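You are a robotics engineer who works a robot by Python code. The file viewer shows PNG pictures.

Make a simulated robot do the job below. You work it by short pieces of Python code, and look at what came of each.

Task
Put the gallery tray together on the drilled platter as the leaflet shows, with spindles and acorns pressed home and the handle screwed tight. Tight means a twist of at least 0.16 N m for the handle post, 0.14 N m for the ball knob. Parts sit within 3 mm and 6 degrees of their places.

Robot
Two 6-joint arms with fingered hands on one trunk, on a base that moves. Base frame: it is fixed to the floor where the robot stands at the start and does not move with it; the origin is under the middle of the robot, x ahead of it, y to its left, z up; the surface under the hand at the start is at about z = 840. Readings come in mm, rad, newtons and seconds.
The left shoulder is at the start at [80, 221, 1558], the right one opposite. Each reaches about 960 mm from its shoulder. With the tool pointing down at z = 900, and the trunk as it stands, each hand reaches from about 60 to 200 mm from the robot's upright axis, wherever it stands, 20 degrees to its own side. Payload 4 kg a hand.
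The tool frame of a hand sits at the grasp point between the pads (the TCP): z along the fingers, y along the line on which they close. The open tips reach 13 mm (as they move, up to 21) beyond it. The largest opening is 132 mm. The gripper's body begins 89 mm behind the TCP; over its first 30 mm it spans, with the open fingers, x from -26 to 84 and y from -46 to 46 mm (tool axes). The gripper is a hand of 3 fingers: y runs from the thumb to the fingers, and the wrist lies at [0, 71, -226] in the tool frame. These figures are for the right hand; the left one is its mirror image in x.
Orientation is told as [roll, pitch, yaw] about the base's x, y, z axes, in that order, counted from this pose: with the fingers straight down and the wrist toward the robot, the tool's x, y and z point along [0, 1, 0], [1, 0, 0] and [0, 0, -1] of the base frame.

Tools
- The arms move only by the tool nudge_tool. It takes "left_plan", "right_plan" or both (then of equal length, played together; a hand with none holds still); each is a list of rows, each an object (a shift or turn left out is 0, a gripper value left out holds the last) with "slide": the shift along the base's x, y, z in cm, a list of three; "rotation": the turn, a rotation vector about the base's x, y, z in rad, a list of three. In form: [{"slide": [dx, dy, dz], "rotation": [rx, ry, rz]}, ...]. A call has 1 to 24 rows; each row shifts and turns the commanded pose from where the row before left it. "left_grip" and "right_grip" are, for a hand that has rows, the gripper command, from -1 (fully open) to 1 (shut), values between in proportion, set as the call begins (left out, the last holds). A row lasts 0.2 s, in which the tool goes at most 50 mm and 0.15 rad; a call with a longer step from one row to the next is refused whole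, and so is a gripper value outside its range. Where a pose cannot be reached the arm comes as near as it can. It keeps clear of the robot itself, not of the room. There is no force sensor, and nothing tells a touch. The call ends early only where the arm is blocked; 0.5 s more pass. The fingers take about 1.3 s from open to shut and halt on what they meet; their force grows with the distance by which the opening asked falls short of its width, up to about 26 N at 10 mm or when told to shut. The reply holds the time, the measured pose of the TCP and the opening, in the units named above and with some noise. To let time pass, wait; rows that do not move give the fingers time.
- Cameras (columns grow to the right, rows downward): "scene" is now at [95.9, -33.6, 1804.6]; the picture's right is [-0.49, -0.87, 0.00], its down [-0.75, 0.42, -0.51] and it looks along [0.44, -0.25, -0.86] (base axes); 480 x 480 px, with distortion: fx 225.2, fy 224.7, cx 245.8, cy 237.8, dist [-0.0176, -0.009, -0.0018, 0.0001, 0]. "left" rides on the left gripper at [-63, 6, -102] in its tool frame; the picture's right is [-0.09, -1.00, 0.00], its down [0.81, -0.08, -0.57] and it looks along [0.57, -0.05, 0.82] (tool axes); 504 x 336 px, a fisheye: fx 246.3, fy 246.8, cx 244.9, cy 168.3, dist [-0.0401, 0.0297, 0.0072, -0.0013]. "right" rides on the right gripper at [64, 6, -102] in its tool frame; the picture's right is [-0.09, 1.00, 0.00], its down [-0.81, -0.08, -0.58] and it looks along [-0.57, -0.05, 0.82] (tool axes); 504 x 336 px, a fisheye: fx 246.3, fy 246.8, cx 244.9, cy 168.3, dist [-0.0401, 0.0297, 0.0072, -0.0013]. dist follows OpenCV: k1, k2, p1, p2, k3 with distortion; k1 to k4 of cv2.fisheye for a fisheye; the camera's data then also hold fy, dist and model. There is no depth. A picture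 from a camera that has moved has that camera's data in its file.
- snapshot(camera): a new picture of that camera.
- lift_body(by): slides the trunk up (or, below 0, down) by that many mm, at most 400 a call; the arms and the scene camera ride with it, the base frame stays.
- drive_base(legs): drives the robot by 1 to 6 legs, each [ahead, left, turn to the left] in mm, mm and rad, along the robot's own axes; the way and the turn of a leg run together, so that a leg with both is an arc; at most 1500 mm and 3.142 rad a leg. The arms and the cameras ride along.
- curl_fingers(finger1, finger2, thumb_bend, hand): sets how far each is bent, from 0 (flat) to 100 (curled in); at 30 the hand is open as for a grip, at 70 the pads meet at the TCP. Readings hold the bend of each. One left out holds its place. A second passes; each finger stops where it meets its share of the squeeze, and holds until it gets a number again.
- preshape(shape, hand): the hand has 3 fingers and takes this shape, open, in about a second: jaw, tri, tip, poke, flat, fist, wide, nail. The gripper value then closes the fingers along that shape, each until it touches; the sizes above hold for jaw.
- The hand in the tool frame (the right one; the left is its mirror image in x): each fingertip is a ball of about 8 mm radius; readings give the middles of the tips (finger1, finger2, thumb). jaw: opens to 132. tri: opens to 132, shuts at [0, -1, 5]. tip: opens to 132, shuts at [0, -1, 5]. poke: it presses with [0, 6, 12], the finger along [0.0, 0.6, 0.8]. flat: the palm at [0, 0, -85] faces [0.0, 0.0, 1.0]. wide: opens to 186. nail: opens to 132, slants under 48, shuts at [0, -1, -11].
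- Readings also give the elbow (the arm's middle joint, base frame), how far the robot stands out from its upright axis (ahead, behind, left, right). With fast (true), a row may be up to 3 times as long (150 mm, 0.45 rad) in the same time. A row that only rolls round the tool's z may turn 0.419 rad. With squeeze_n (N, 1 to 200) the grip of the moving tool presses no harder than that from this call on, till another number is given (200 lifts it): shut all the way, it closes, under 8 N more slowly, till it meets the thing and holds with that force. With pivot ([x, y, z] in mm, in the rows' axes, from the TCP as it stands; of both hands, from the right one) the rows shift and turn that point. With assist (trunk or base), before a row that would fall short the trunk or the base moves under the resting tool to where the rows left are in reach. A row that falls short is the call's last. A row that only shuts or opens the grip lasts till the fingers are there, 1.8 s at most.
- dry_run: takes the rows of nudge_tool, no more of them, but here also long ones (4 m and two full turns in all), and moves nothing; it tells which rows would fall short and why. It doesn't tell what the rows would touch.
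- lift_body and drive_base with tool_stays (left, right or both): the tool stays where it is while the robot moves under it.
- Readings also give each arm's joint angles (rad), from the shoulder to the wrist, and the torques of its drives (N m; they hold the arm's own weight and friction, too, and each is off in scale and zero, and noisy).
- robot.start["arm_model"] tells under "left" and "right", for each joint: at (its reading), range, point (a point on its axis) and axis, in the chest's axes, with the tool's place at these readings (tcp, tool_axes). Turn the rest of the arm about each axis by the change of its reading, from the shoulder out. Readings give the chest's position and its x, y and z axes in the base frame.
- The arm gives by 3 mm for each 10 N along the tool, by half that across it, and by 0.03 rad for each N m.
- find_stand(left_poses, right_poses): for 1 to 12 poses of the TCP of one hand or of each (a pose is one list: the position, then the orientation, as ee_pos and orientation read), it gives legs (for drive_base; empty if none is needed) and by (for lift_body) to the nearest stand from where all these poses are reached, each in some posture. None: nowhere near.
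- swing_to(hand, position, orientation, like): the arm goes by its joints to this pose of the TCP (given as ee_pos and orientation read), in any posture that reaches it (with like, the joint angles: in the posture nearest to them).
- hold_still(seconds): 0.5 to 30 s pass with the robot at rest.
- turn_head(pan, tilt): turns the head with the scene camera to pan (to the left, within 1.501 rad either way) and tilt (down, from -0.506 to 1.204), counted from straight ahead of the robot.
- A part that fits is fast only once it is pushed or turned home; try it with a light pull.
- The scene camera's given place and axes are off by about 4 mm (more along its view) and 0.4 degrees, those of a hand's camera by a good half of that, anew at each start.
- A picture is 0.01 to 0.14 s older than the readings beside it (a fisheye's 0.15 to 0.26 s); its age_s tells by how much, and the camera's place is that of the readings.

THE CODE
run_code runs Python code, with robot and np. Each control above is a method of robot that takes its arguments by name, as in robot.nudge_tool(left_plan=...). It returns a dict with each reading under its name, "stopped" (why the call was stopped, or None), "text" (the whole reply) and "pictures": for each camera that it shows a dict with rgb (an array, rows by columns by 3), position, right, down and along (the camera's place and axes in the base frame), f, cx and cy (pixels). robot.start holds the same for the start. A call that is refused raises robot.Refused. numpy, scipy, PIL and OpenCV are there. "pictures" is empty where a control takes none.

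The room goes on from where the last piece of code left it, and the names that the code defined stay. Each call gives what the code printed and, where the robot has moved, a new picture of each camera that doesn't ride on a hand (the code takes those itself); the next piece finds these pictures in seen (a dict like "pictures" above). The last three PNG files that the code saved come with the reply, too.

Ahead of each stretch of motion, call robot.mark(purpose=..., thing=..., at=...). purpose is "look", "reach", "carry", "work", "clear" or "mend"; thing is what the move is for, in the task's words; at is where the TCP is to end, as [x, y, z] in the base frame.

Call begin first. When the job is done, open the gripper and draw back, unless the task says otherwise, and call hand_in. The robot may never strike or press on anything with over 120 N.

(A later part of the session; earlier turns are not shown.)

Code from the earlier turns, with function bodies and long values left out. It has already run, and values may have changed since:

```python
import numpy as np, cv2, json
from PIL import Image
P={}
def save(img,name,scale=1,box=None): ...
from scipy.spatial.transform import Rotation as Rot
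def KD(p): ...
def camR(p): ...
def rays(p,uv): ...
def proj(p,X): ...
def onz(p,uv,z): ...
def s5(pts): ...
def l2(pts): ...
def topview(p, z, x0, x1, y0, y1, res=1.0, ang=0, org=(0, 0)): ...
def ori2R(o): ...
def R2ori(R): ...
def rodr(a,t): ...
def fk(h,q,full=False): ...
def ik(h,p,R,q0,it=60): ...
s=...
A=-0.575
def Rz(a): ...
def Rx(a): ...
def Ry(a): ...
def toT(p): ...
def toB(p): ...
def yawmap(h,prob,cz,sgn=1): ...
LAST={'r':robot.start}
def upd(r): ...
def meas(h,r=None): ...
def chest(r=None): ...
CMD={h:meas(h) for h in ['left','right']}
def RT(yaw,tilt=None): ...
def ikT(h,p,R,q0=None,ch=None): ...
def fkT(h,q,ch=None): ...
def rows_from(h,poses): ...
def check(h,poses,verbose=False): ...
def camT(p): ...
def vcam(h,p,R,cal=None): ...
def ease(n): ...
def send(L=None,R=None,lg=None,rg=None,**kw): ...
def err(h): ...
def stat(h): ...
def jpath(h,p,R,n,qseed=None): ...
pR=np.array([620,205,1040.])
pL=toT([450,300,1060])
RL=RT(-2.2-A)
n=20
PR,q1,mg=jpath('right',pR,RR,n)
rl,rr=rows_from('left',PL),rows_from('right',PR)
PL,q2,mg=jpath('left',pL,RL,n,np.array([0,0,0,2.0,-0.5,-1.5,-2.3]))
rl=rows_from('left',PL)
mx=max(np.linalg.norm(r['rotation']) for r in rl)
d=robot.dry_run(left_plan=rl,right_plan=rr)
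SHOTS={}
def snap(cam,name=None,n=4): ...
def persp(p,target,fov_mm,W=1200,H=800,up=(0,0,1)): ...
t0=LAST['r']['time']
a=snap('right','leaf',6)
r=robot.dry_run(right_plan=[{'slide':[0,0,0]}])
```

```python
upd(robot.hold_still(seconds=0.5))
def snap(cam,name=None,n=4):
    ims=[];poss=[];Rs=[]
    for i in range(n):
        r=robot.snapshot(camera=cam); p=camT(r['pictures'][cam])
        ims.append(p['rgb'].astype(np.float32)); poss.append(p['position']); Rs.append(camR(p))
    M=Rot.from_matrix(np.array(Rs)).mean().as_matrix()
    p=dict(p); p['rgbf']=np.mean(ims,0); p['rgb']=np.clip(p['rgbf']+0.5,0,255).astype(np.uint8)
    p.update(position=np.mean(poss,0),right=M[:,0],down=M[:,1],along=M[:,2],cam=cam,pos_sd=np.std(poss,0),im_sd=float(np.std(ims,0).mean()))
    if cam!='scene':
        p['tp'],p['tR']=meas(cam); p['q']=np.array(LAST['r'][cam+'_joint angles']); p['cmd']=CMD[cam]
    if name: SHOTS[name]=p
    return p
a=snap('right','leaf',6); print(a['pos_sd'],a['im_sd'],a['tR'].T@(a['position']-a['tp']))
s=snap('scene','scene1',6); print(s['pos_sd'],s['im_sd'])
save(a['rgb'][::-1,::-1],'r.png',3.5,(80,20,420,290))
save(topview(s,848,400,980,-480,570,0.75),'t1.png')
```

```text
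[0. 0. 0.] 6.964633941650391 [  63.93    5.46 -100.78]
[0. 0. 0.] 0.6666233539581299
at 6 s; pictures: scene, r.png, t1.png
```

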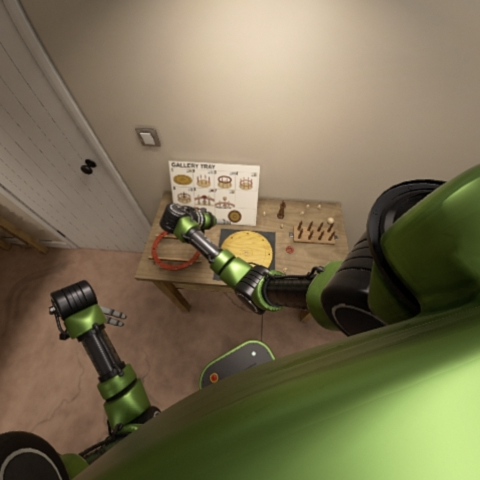

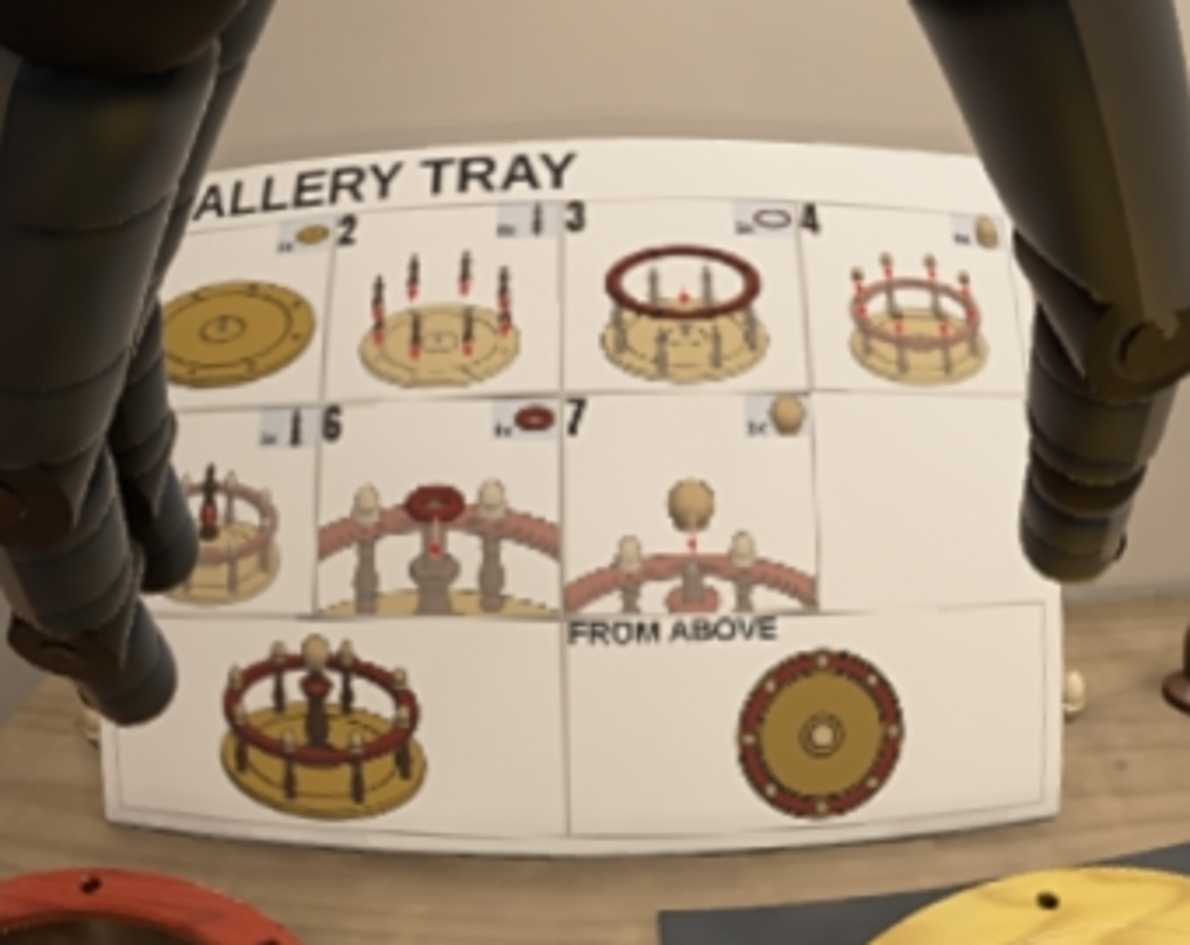

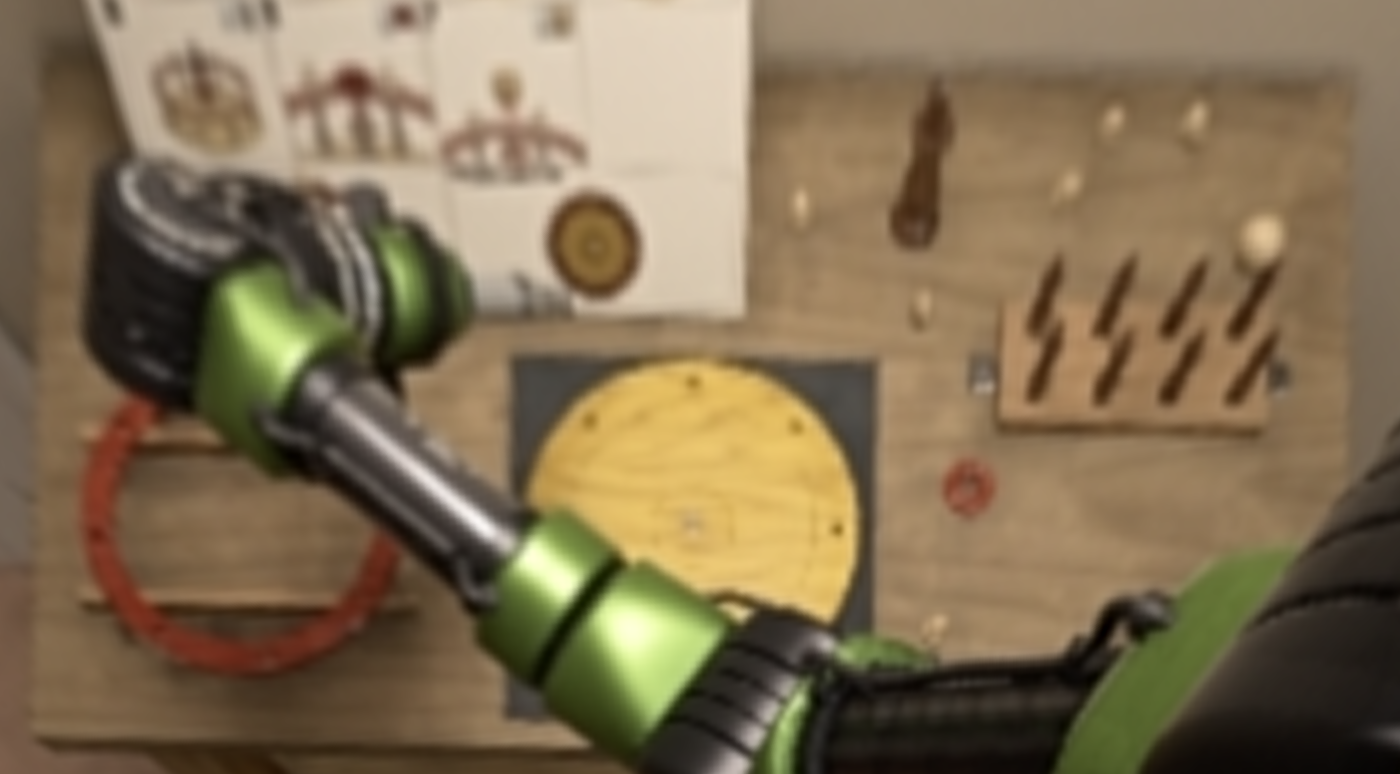

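```python
def leg_to(xyT,headT=0.0):
    x,y,hd=LAST['r']['robot x, y, heading']
    d=Rz(-hd)@(toB([xyT[0],xyT[1],0])-[x,y,0]); th=headT+A-hd
    if abs(th)<1e-3: return [float(d[0]),float(d[1]),0.0]
    V=np.array([[np.sin(th),-(1-np.cos(th))],[1-np.cos(th),np.sin(th)]])/th
    a=np.linalg.solve(V,d[:2]); return [float(a[0]),float(a[1]),float(th)]
def resync():
    for h in CMD: CMD[h]=meas(h)
lg=leg_to((80,120)); print(lg)
robot.mark(purpose='reach',thing='spindles',at=list(toB([712,-45,1040])))
r=upd(robot.drive_base(legs=[lg])); print(r['stopped'])
r=upd(robot.turn_head(pan=-0.12,tilt=1.1)); print(r['text'])
resync(); print(toT([*r['robot x, y, heading'][:2],0]), CMD)
s=snap('scene','scene2',4)
save(topview(s,848,400,980,-480,570,0.75),'t1.png')
a=snap('right','r2',6); b=snap('left','l2',6)
save(a['rgb'][::-1,::-1],'r.png',2.5); save(b['rgb'][::-1,::-1],'l.png',2.5)
```

```text
[112.81459885506521, 93.8997878353076, -0.574]
None
time: 9.1
left_ee_pos: [673.9, 74.0, 1063.4]
left_orientation: [0.0, -0.002, -2.76]
left_grip_width: 131.8
left_shape: jaw
left_bend: [30.0, 30.0, 30.0]
left_fingertips: [[-13.1, 74.2, 5.1], [12.0, 74.7, 5.2], [-0.1, -75.4, 4.3]]
left_joint angles: [0.068, -0.108, 0.0, 2.112, -0.517, -1.517, -2.37]
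left_joint torques: [-1.05, 4.99, 0.5, 4.57, -0.2, 0.05, 0.01]
left_elbow: [319.1, 201.3, 1182.3]
right_ee_pos: [580.7, -417.9, 1041.5]
right_orientation: [-0.545, 0.037, 0.5]
right_grip_width: 131.8
right_shape: jaw
right_bend: [30.0, 30.0, 30.0]
right_fingertips: [[11.9, 74.5, 5.0], [-11.9, 73.7, 5.3], [-0.2, -74.7, 3.8]]
right_joint angles: [-0.358, 0.372, 0.0, 1.339, -0.894, -1.911, -0.738]
right_joint torques: [-0.6, 15.61, -1.06, 7.12, -0.69, 0.03, 0.19]
right_elbow: [250.5, -208.6, 1225.8]
trunk travel left (down, up): [-811.0, 29.0]
robot x, y, heading: [138.6, 57.0, -0.561]
stands out: [690.0, 290.0, 376.0, 312.0]
chest position: [139.9, 56.5, 1558.2]
chest axes: [[0.8462, -0.5329, -0.0021], [0.5329, 0.8462, -0.0004], [0.002, -0.0008, 1.0]]
head pan, tilt: [-0.12, 1.1]
[ 85.31 123.21   0.  ] {'left': (array([ 525.29,  428.59, 1063.4 ]), array([[ 0.82, -0.58, -0.  ],
       [-0.58, -0.82, -0.  ],
       [ 0.  ,  0.  , -1.  ]])), 'right': (array([ 714.59,  -34.89, 1041.5 ]), array([[-0.76,  0.48,  0.44],
       [ 0.39,  0.88, -0.27],
       [-0.52, -0.04, -0.85]]))}
at 9 s; pictures: scene, t1.png, r.png, l.png
```

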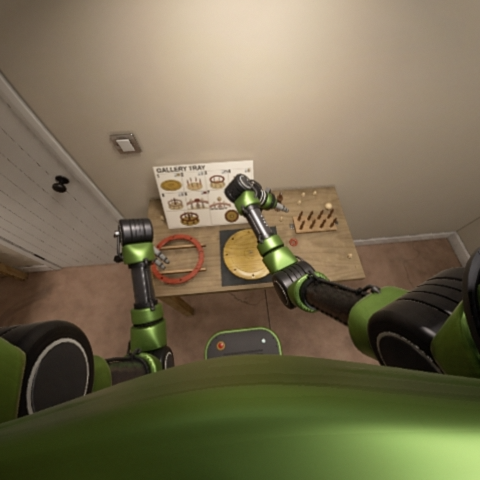

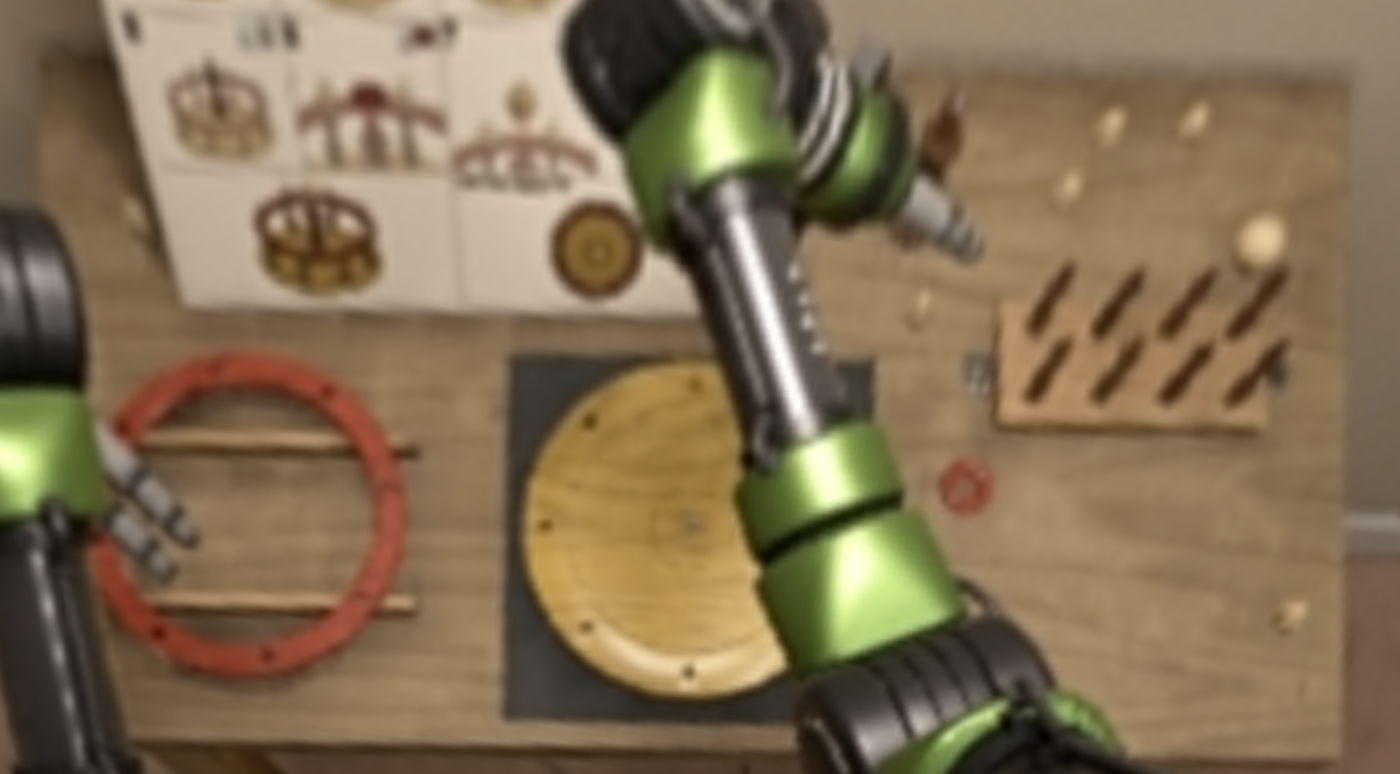

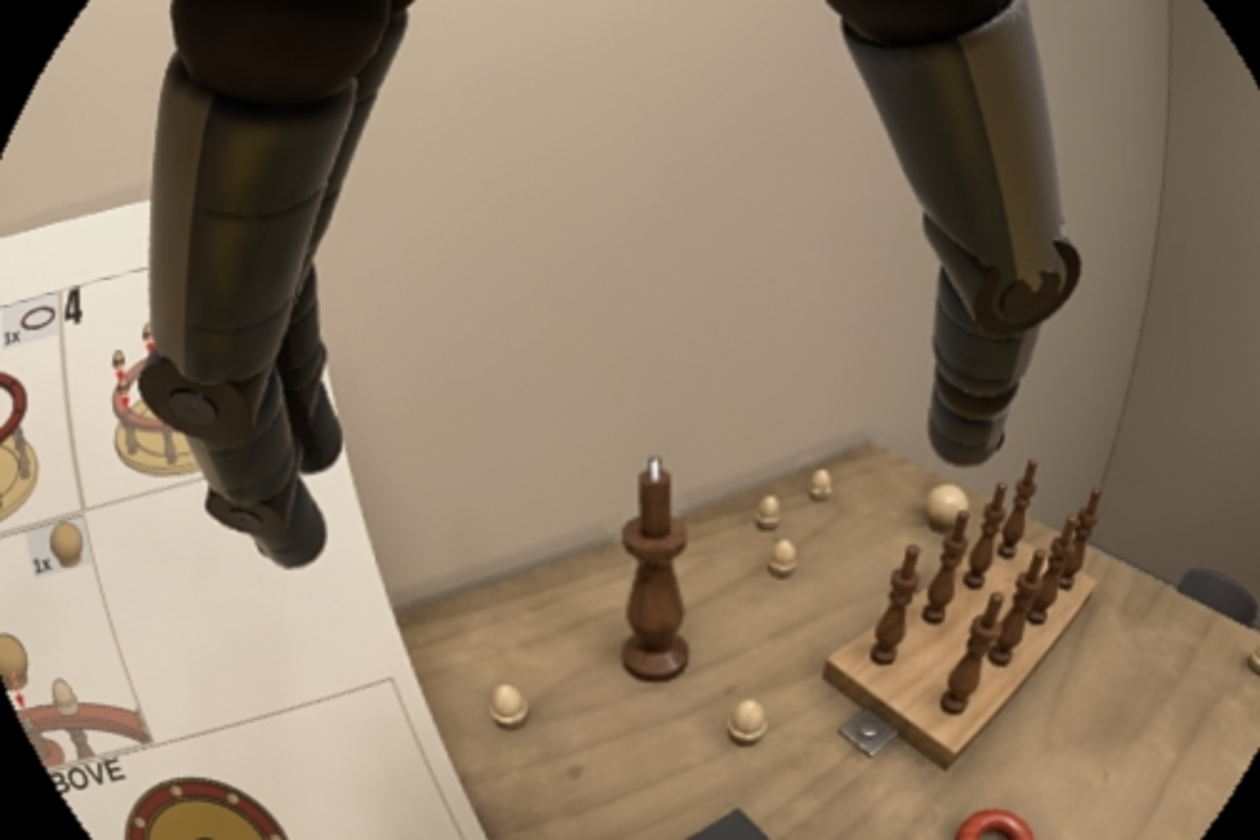

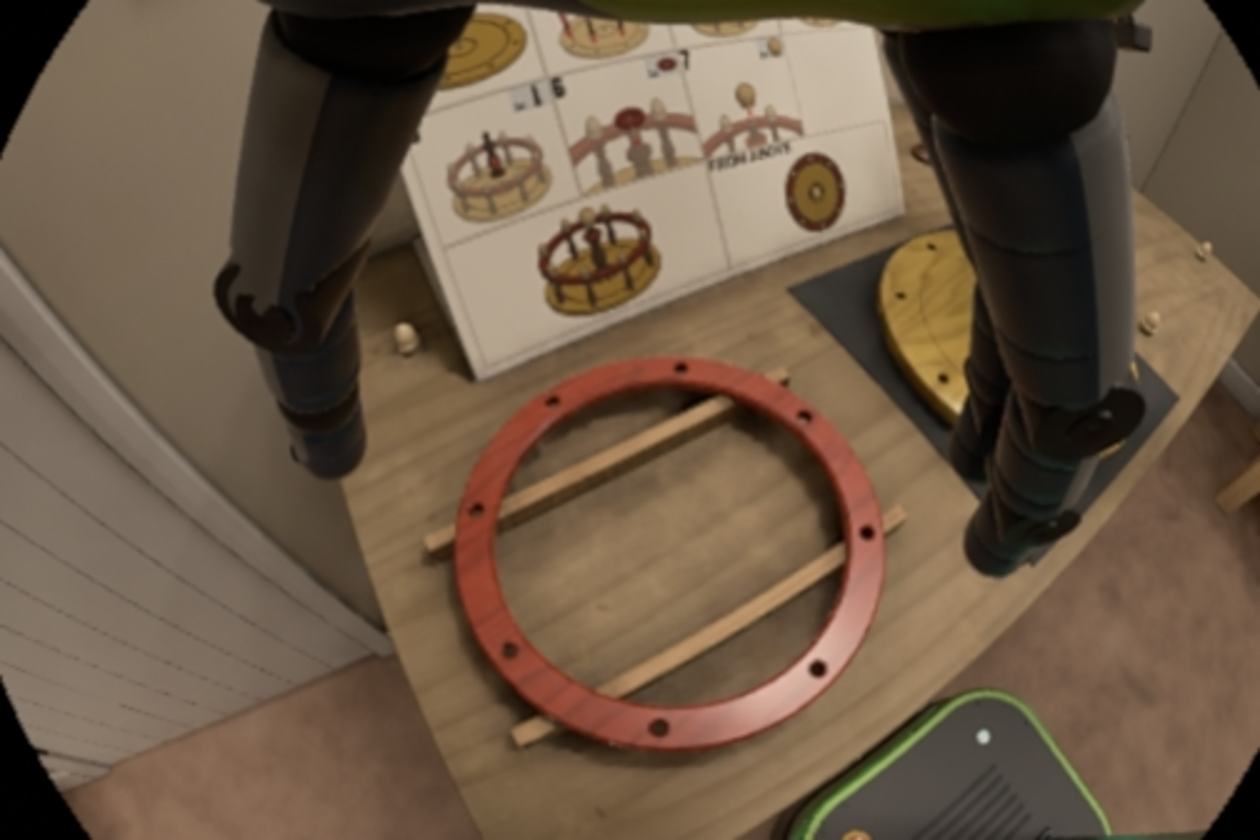

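```python
from PIL import ImageDraw
def zoom(p,box,name,scale=6,flip=True,marks=None,grid=20,gain=1.0,lines=None):
    # box in raw pixel coordinates; labels are raw pixel coordinates
    x0,y0,x1,y1=[int(v) for v in box]; W=(x1-x0)*scale; H=(y1-y0)*scale
    u=(np.arange(W)+0.5)/scale-0.5+x0; v=(np.arange(H)+0.5)/scale-0.5+y0
    if flip: u=u[::-1]; v=v[::-1]
    U,V=np.meshgrid(u,v); src=p.get('rgbf',p['rgb']).astype(np.float32)
    im=cv2.remap(src,U.astype(np.float32),V.astype(np.float32),cv2.INTER_CUBIC)
    im=255*(np.clip(im,0,255)/255)**(1/gain)
    im=Image.fromarray(np.clip(im,0,255).astype(np.uint8)); d=ImageDraw.Draw(im)
    def tr(a):
        X=(a[0]-x0+0.5)*scale-0.5; Y=(a[1]-y0+0.5)*scale-0.5
        return (W-1-X,H-1-Y) if flip else (X,Y)
    if grid:
        for g in range(-(-x0//grid)*grid,x1,grid):
            X=tr((g,0))[0]; d.line([(X,0),(X,8)],fill=(0,255,255)); d.text((X+2,8),str(g),fill=(0,255,255))
        for g in range(-(-y0//grid)*grid,y1,grid):
            Y=tr((0,g))[1]; d.line([(0,Y),(8,Y)],fill=(0,255,255)); d.text((10,Y-5),str(g),fill=(0,255,255))
    if marks is not None:
        for m in marks:
            X,Y=tr(m); d.ellipse([X-1.5,Y-1.5,X+1.5,Y+1.5],fill=(0,255,0))
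    if lines is not None:
        for l in lines: d.line([tr(m) for m in l],fill=(0,255,0))
    if name: im.save(name)
    ZL[name]=(x0,y0,W,H,scale,flip)
    return im
ZL={}
def unz(name,pts):
    x0,y0,W,H,scale,flip=ZL[name]; a=np.array(pts,float).reshape(-1,2)
    if flip: a=np.array([W-1,H-1])-a
    return (a+0.5)/scale-0.5+[x0,y0]
def tri(obs):
    Aa=np.zeros((3,3)); b=np.zeros(3); L=[]
    for p,uv in obs:
        d=rays(p,uv)[0]; M=np.eye(3)-np.outer(d,d); Aa+=M; b+=M@p['position']; L.append((M,p['position']))
    X=np.linalg.solve(Aa,b); return X,[float(np.linalg.norm(M@(X-c))) for M,c in L]
SHOTS['r0']=camT(P['right'])
zoom(SHOTS['r2'],(55,15,185,160),'a.png',8,gain=1.3)
zoom(SHOTS['r0'],(145,250,305,336),'b.png',8,flip=False,gain=1.3)
```

```text
at 9 s; pictures: a.png, b.png
```

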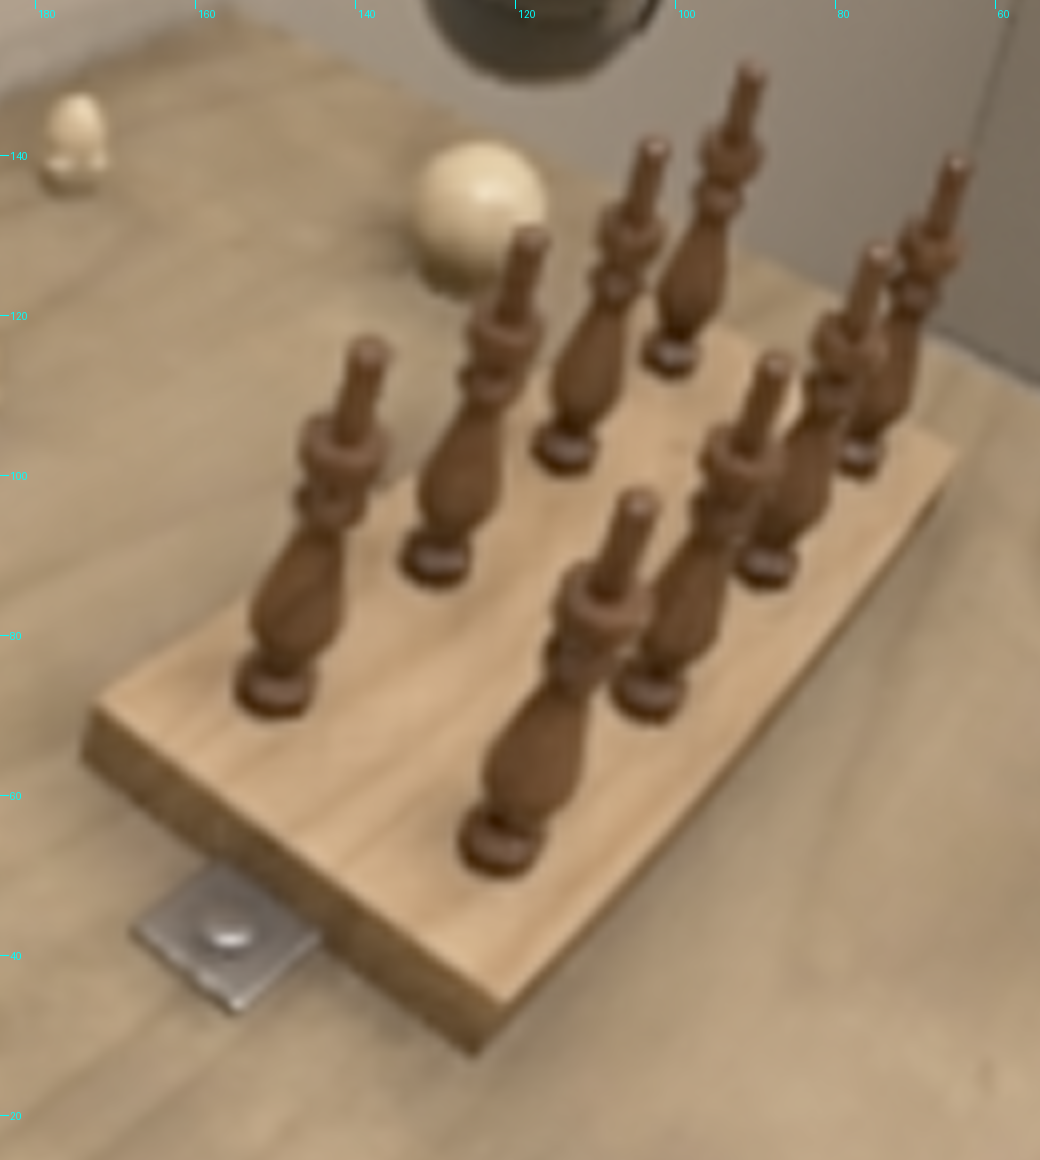

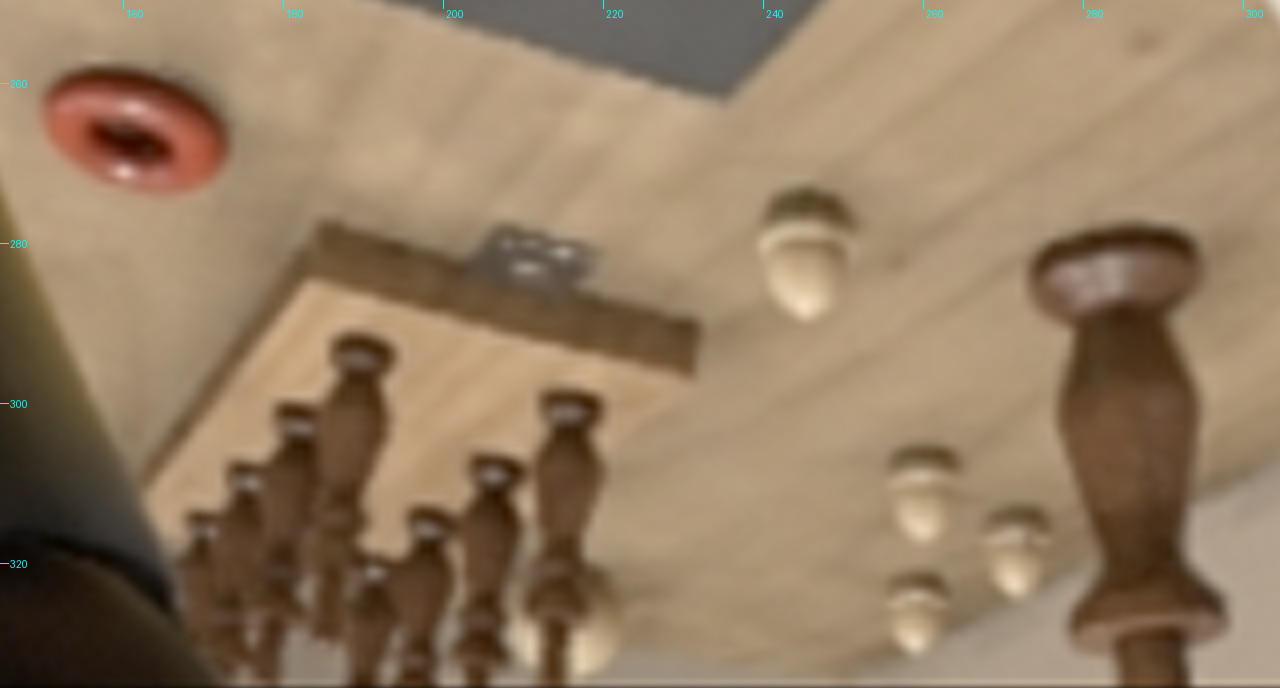

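```python
r2,r0=SHOTS['r2'],SHOTS['r0']
pairs={'top near':((503,1001),(305,280)),'top far':((95,706),(693,377)),'bot near':((474,1057),(320,220)),'bot far':((80,760),(700,322)),
'f N1':((501,842),(363,356)),'f F1':((275,684),(571,411)),'f N2':((649,690),(299,422)),'f F2':((436,558),(496,474)),'f N3':((766,563),(246,480)),'f F3':((565,447),(432,526)),'f N4':((858,454),(203,529))}
for k,(a,b) in pairs.items():
    X,e=tri([(r2,unz('a.png',a)),(r0,unz('b.png',b))]); print(k,X,np.round(e,1))
def zonaxis(p,uv,xy):
    d=rays(p,uv)[0]; t=np.dot(np.array(xy)-p['position'][:2],d[:2])/np.dot(d[:2],d[:2]); return p['position']+t*d
feet=[(501,842),(649,690),(766,563),(858,454),(275,684),(436,558),(565,447),(671,355)]
tops=[(638,502),(774,364),(879,256),(957,163),(368,350),(528,238),(651,148),(750,71)]
F=onz(r2,unz('a.png',feet),862); print(F)
for f,t in zip(F,tops): print(zonaxis(r2,unz('a.png',t),f[:2]))
for nm,uv in [('shoulder',(604,595)),('bead',(584,655)),('neck',(566,695)),('belly',(530,775))]: print(nm,zonaxis(r2,unz('a.png',uv),F[0][:2]))
```

```text
top near [ 672.12 -176.59  856.77] [1.5 1.5]
top far [ 761.02 -176.04  855.57] [1.7 1.7]
bot near [ 672.61 -177.18  841.07] [2.1 2.1]
bot far [ 762.21 -176.85  840.48] [2.1 2.1]
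f N1 [ 691.87 -200.22  859.6 ] [2.3 2.3]
f F1 [ 741.78 -200.29  859.73] [2. 2.]
f N2 [ 691.82 -251.62  858.53] [1.8 1.8]
f F2 [ 742.06 -250.52  859.23] [2.2 2.2]
f N3 [ 691.02 -300.06  859.61] [1.7 1.7]
f F3 [ 742.87 -302.22  858.17] [2. 2.]
f N4 [ 690.75 -348.71  860.39] [1.7 1.7]
[[ 688.89 -198.27  862.  ]
 [ 689.04 -247.85  862.  ]
 [ 688.67 -297.06  862.  ]
 [ 688.61 -346.5   862.  ]
 [ 738.53 -198.2   862.  ]
 [ 738.45 -247.34  862.  ]
 [ 738.85 -296.99  862.  ]
 [ 738.39 -345.86  862.  ]]
[ 689.75 -198.01  932.2 ]
[ 690.18 -247.57  931.55]
[ 689.78 -296.83  930.97]
[ 690.34 -346.19  931.15]
[ 739.02 -197.94  931.57]
[ 739.21 -247.01  931.48]
[ 739.76 -296.66  930.68]
[ 739.72 -345.44  931.14]
shoulder [ 689.47 -198.1   915.2 ]
bead [ 688.85 -198.28  903.68]
neck [ 689.   -198.24  895.36]
belly [ 689.13 -198.2   877.75]
at 9 s; pictures: none, as the robot has not moved
```

```python
SP=[(690,-198),(740,-198),(690,-248),(740,-248),(690,-298),(740,-298),(690,-348),(740,-348)]
PC=np.array([587,48.]); 
HO=[PC+110*np.array([np.cos(a),np.sin(a)]) for a in np.arange(8)*np.pi/4]
cp,cR=chest(); print(cp)
qs=np.array([0,0.4,0,1.3,-0.7,-1.6,-1.9])
for cz in [1440,1470,1500]:
  for yaw in [2.356,2.5]:
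    ch=(np.array([cp[0],cp[1],cz]),cR); out=[]
    for xy in SP+HO:
        o=[]
        for z in [880,990]:
            q,e,mg=ikT('right',[xy[0],xy[1],z],RT(yaw),qs,ch); o.append(mg if e<1e-3 else -9)
        out.append(min(o))
    print(cz,yaw,np.array(out))
print(ikT('right',[690,-198,990],RT(2.356),qs,(np.array([cp[0],cp[1],1470]),cR)))
print(ikT('right',[477,48,990],RT(2.356),qs,(np.array([cp[0],cp[1],1470]),cR)))
```

```text
[  86.68  123.5  1558.2 ]
1440 2.356 [0.46 0.5  0.38 0.42 0.3  0.35 0.22 0.28 0.37 0.28 0.15 0.06 0.1  0.24 0.33 0.37]
1440 2.5 [0.32 0.35 0.24 0.27 0.15 0.19 0.07 0.12 0.43 0.36 0.23 0.14 0.18 0.31 0.4  0.44]
1470 2.356 [0.49 0.53 0.41 0.45 0.32 0.37 0.24 0.3  0.43 0.34 0.21 0.12 0.17 0.31 0.4  0.44]
1470 2.5 [0.35 0.38 0.26 0.3  0.17 0.21 0.08 0.13 0.5  0.42 0.29 0.2  0.25 0.39 0.47 0.51]
1500 2.356 [0.53 0.57 0.44 0.48 0.35 0.4  0.27 0.33 0.49 0.41 0.27 0.19 0.24 0.39 0.48 0.51]
1500 2.5 [0.38 0.41 0.28 0.32 0.19 0.23 0.1  0.15 0.57 0.48 0.35 0.27 0.33 0.45 0.55 0.58]
(array([ 0.12,  0.3 ,  0.  ,  1.65, -0.42, -1.39, -2.51]), np.float64(8.112090003932633e-07), np.float64(0.4932632912636974))
(array([-0.62, -0.09,  0.  ,  2.13, -0.72, -1.84, -1.99]), np.float64(3.517128050617857e-05), np.float64(0.1679932374564126))
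at 9 s; pictures: none, as the robot has not moved
```

```python
def G(w): return float(np.clip(1-2*w/132.,-1,1))
def path(h,wps,v=40,w=0.13,blend=25,n=None,start=None):
    # wps: list of (p,R); rounded corners, eased speed
    pts=[start or CMD[h]]+[(np.array(p,float),R) for p,R in wps]
    Ps=[pts[0][0]]; 
    dense=[]
    for i in range(len(pts)-1):
        (p0,Ra),(p1,Rb)=pts[i],pts[i+1]; rv=Rot.from_matrix(Rb@Ra.T).as_rotvec()
        m=max(2,int(max(np.linalg.norm(p1-p0),np.linalg.norm(rv)*v/w)*2))
        for t in np.arange(m)/m: dense.append((p0+(p1-p0)*t,Rot.from_rotvec(rv*t).as_matrix()@Ra))
    dense.append(pts[-1])
    Pd=np.array([d[0] for d in dense]); Qd=Rot.from_matrix(np.array([d[1] for d in dense]))
    if len(pts)>2 and blend>0:
        Q=Pd.copy(); k=int(blend*2); N=len(Pd)
        for i in range(N):
            kk=min(k,i,N-1-i); Q[i]=Pd[i-kk:i+kk+1].mean(0)
        Pd=Q
    ds=np.maximum(np.linalg.norm(np.diff(Pd,axis=0),axis=1)/v,(Qd[1:]*Qd[:-1].inv()).magnitude()/w)+1e-9
    S=np.r_[0,np.cumsum(ds)]
    if n is None:
        n=1
        while np.max(np.diff(np.r_[0,ease(n)]))*S[-1]>1.0: n+=1
    out=[]
    for s in ease(n)*S[-1]:
        i=min(np.searchsorted(S,s,side='right')-1,len(S)-2); t=(s-S[i])/(S[i+1]-S[i])
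        out.append((Pd[i]+(Pd[i+1]-Pd[i])*t,(Rot.from_rotvec((Qd[i+1]*Qd[i].inv()).as_rotvec()*t)*Qd[i]).as_matrix()))
    out[-1]=pts[-1]
    return out
def run(h,poses,g=None,minm=0.03,**kw):
    mg,e,q=check(h,poses)
    assert mg>minm and e<2e-3,('unreachable',mg,e,q)
    r=None
    for i in range(0,len(poses),24):
        part=poses[i:i+24]
        r=send(**({'R':part,'rg':g} if h=='right' else {'L':part,'lg':g}),**kw)
        if r['stopped']: break
    return r
def go(h,wps,g=None,v=40,w=0.13,blend=25,n=None,**kw): return run(h,path(h,wps,v,w,blend,n),g,**kw)
def mark(pu,th,p): robot.mark(purpose=pu,thing=th,at=[float(round(x,1)) for x in toB(p)])
YS=2.356; RS=RT(YS)
mark('reach','spindle',[690,-198,975])
r=upd(robot.lift_body(by=-58)); resync(); print(r['stopped'],CMD['right'][0],CMD['left'][0])
go('right',[([690,-150,995],RT(2.1,[0,-0.15,0])),([690,-198,975],RS)],g=G(42),blend=30); stat('right')
a=snap('right','h1',4); zoom(a,(0,0,504,336),'a.png',3,grid=50,gain=1.2)
print(LAST['r']['right_fingertips'],LAST['r']['right_bend'])
```

```text
None [715.32 -33.82 983.  ] [ 525.43  428.56 1005.  ]
right t 13.5 pos [ 689.61 -199.91  974.9 ] err [-0.39 -1.91 -0.1 ] [-6. -0.  1.] w 40.7 q [ 0.12  0.26  0.    1.58 -0.44 -1.28 -2.46] chest 1501.5
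[[11.2, 28.1, 4.6], [-12.6, 28.4, 5.0], [-0.5, -30.4, 4.2]] [58.0, 58.0, 58.0]
at 14 s; pictures: scene, a.png
```

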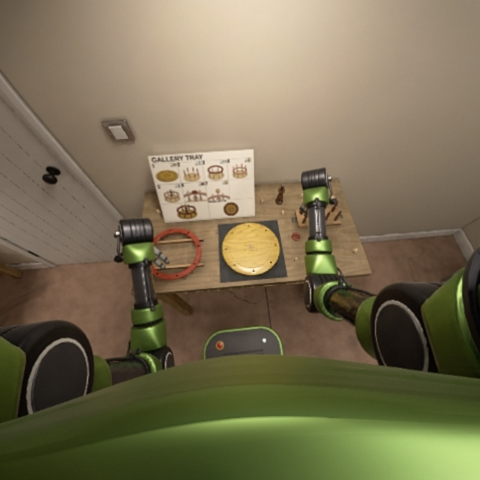

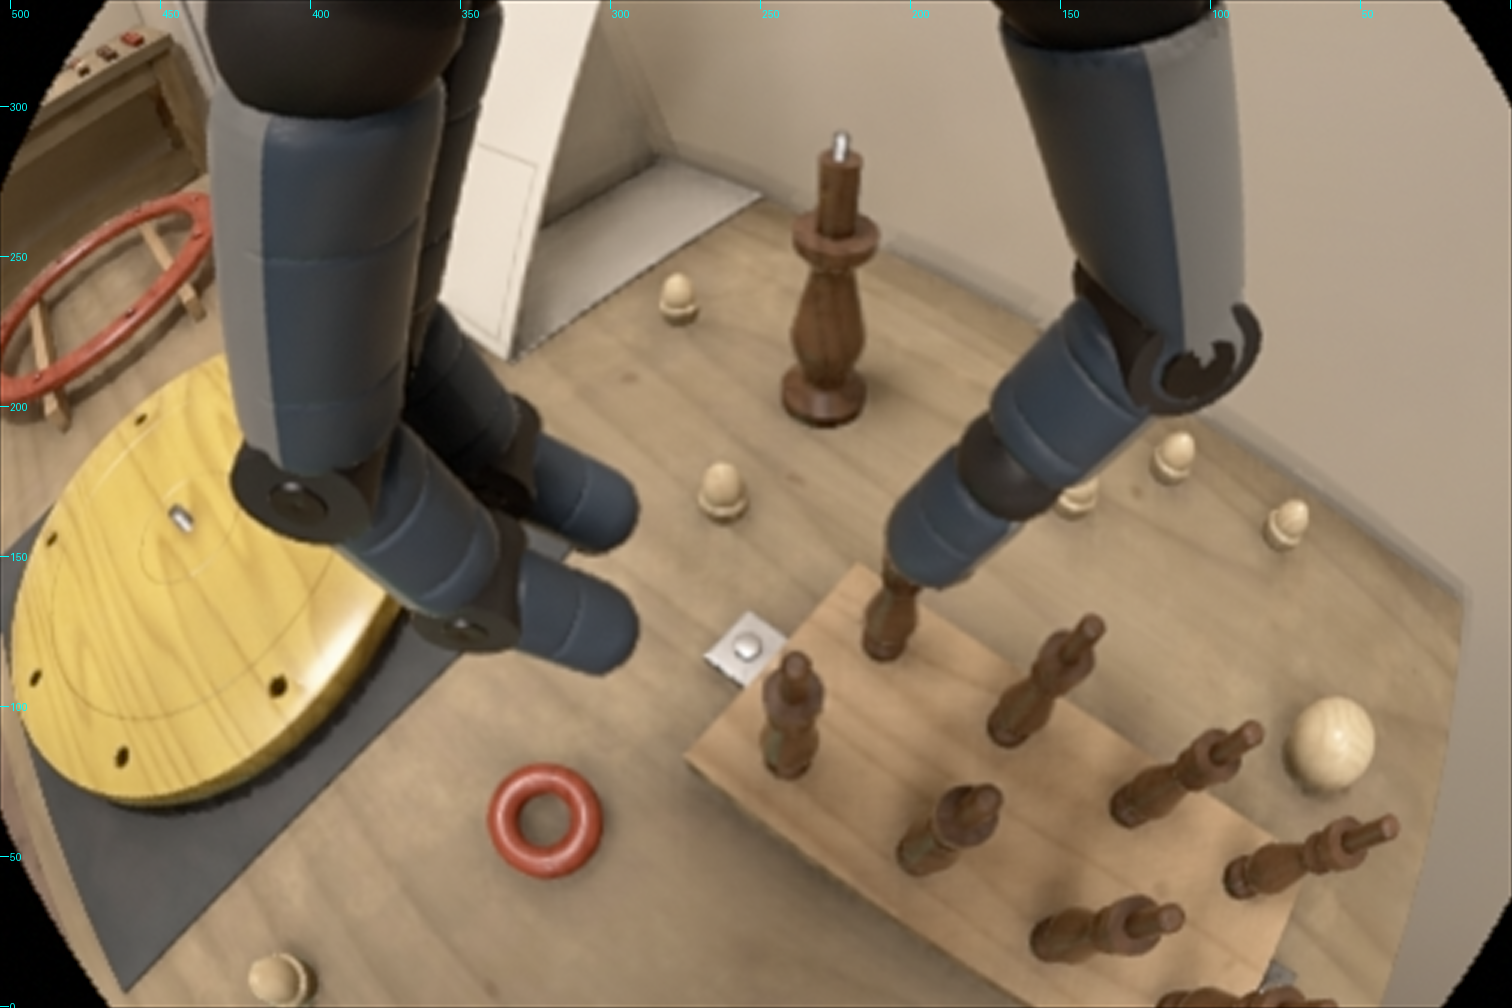

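```python
h1=SHOTS['h1']
zoom(h1,(30,0,280,175),'a.png',6,gain=1.3)
zoom(h1,(380,50,504,215),'b.png',6,gain=1.0)
zoom(SHOTS['leaf'],(0,0,504,120),'c.png',3,grid=50)
```

```text
at 14 s; pictures: a.png, b.png, c.png
```

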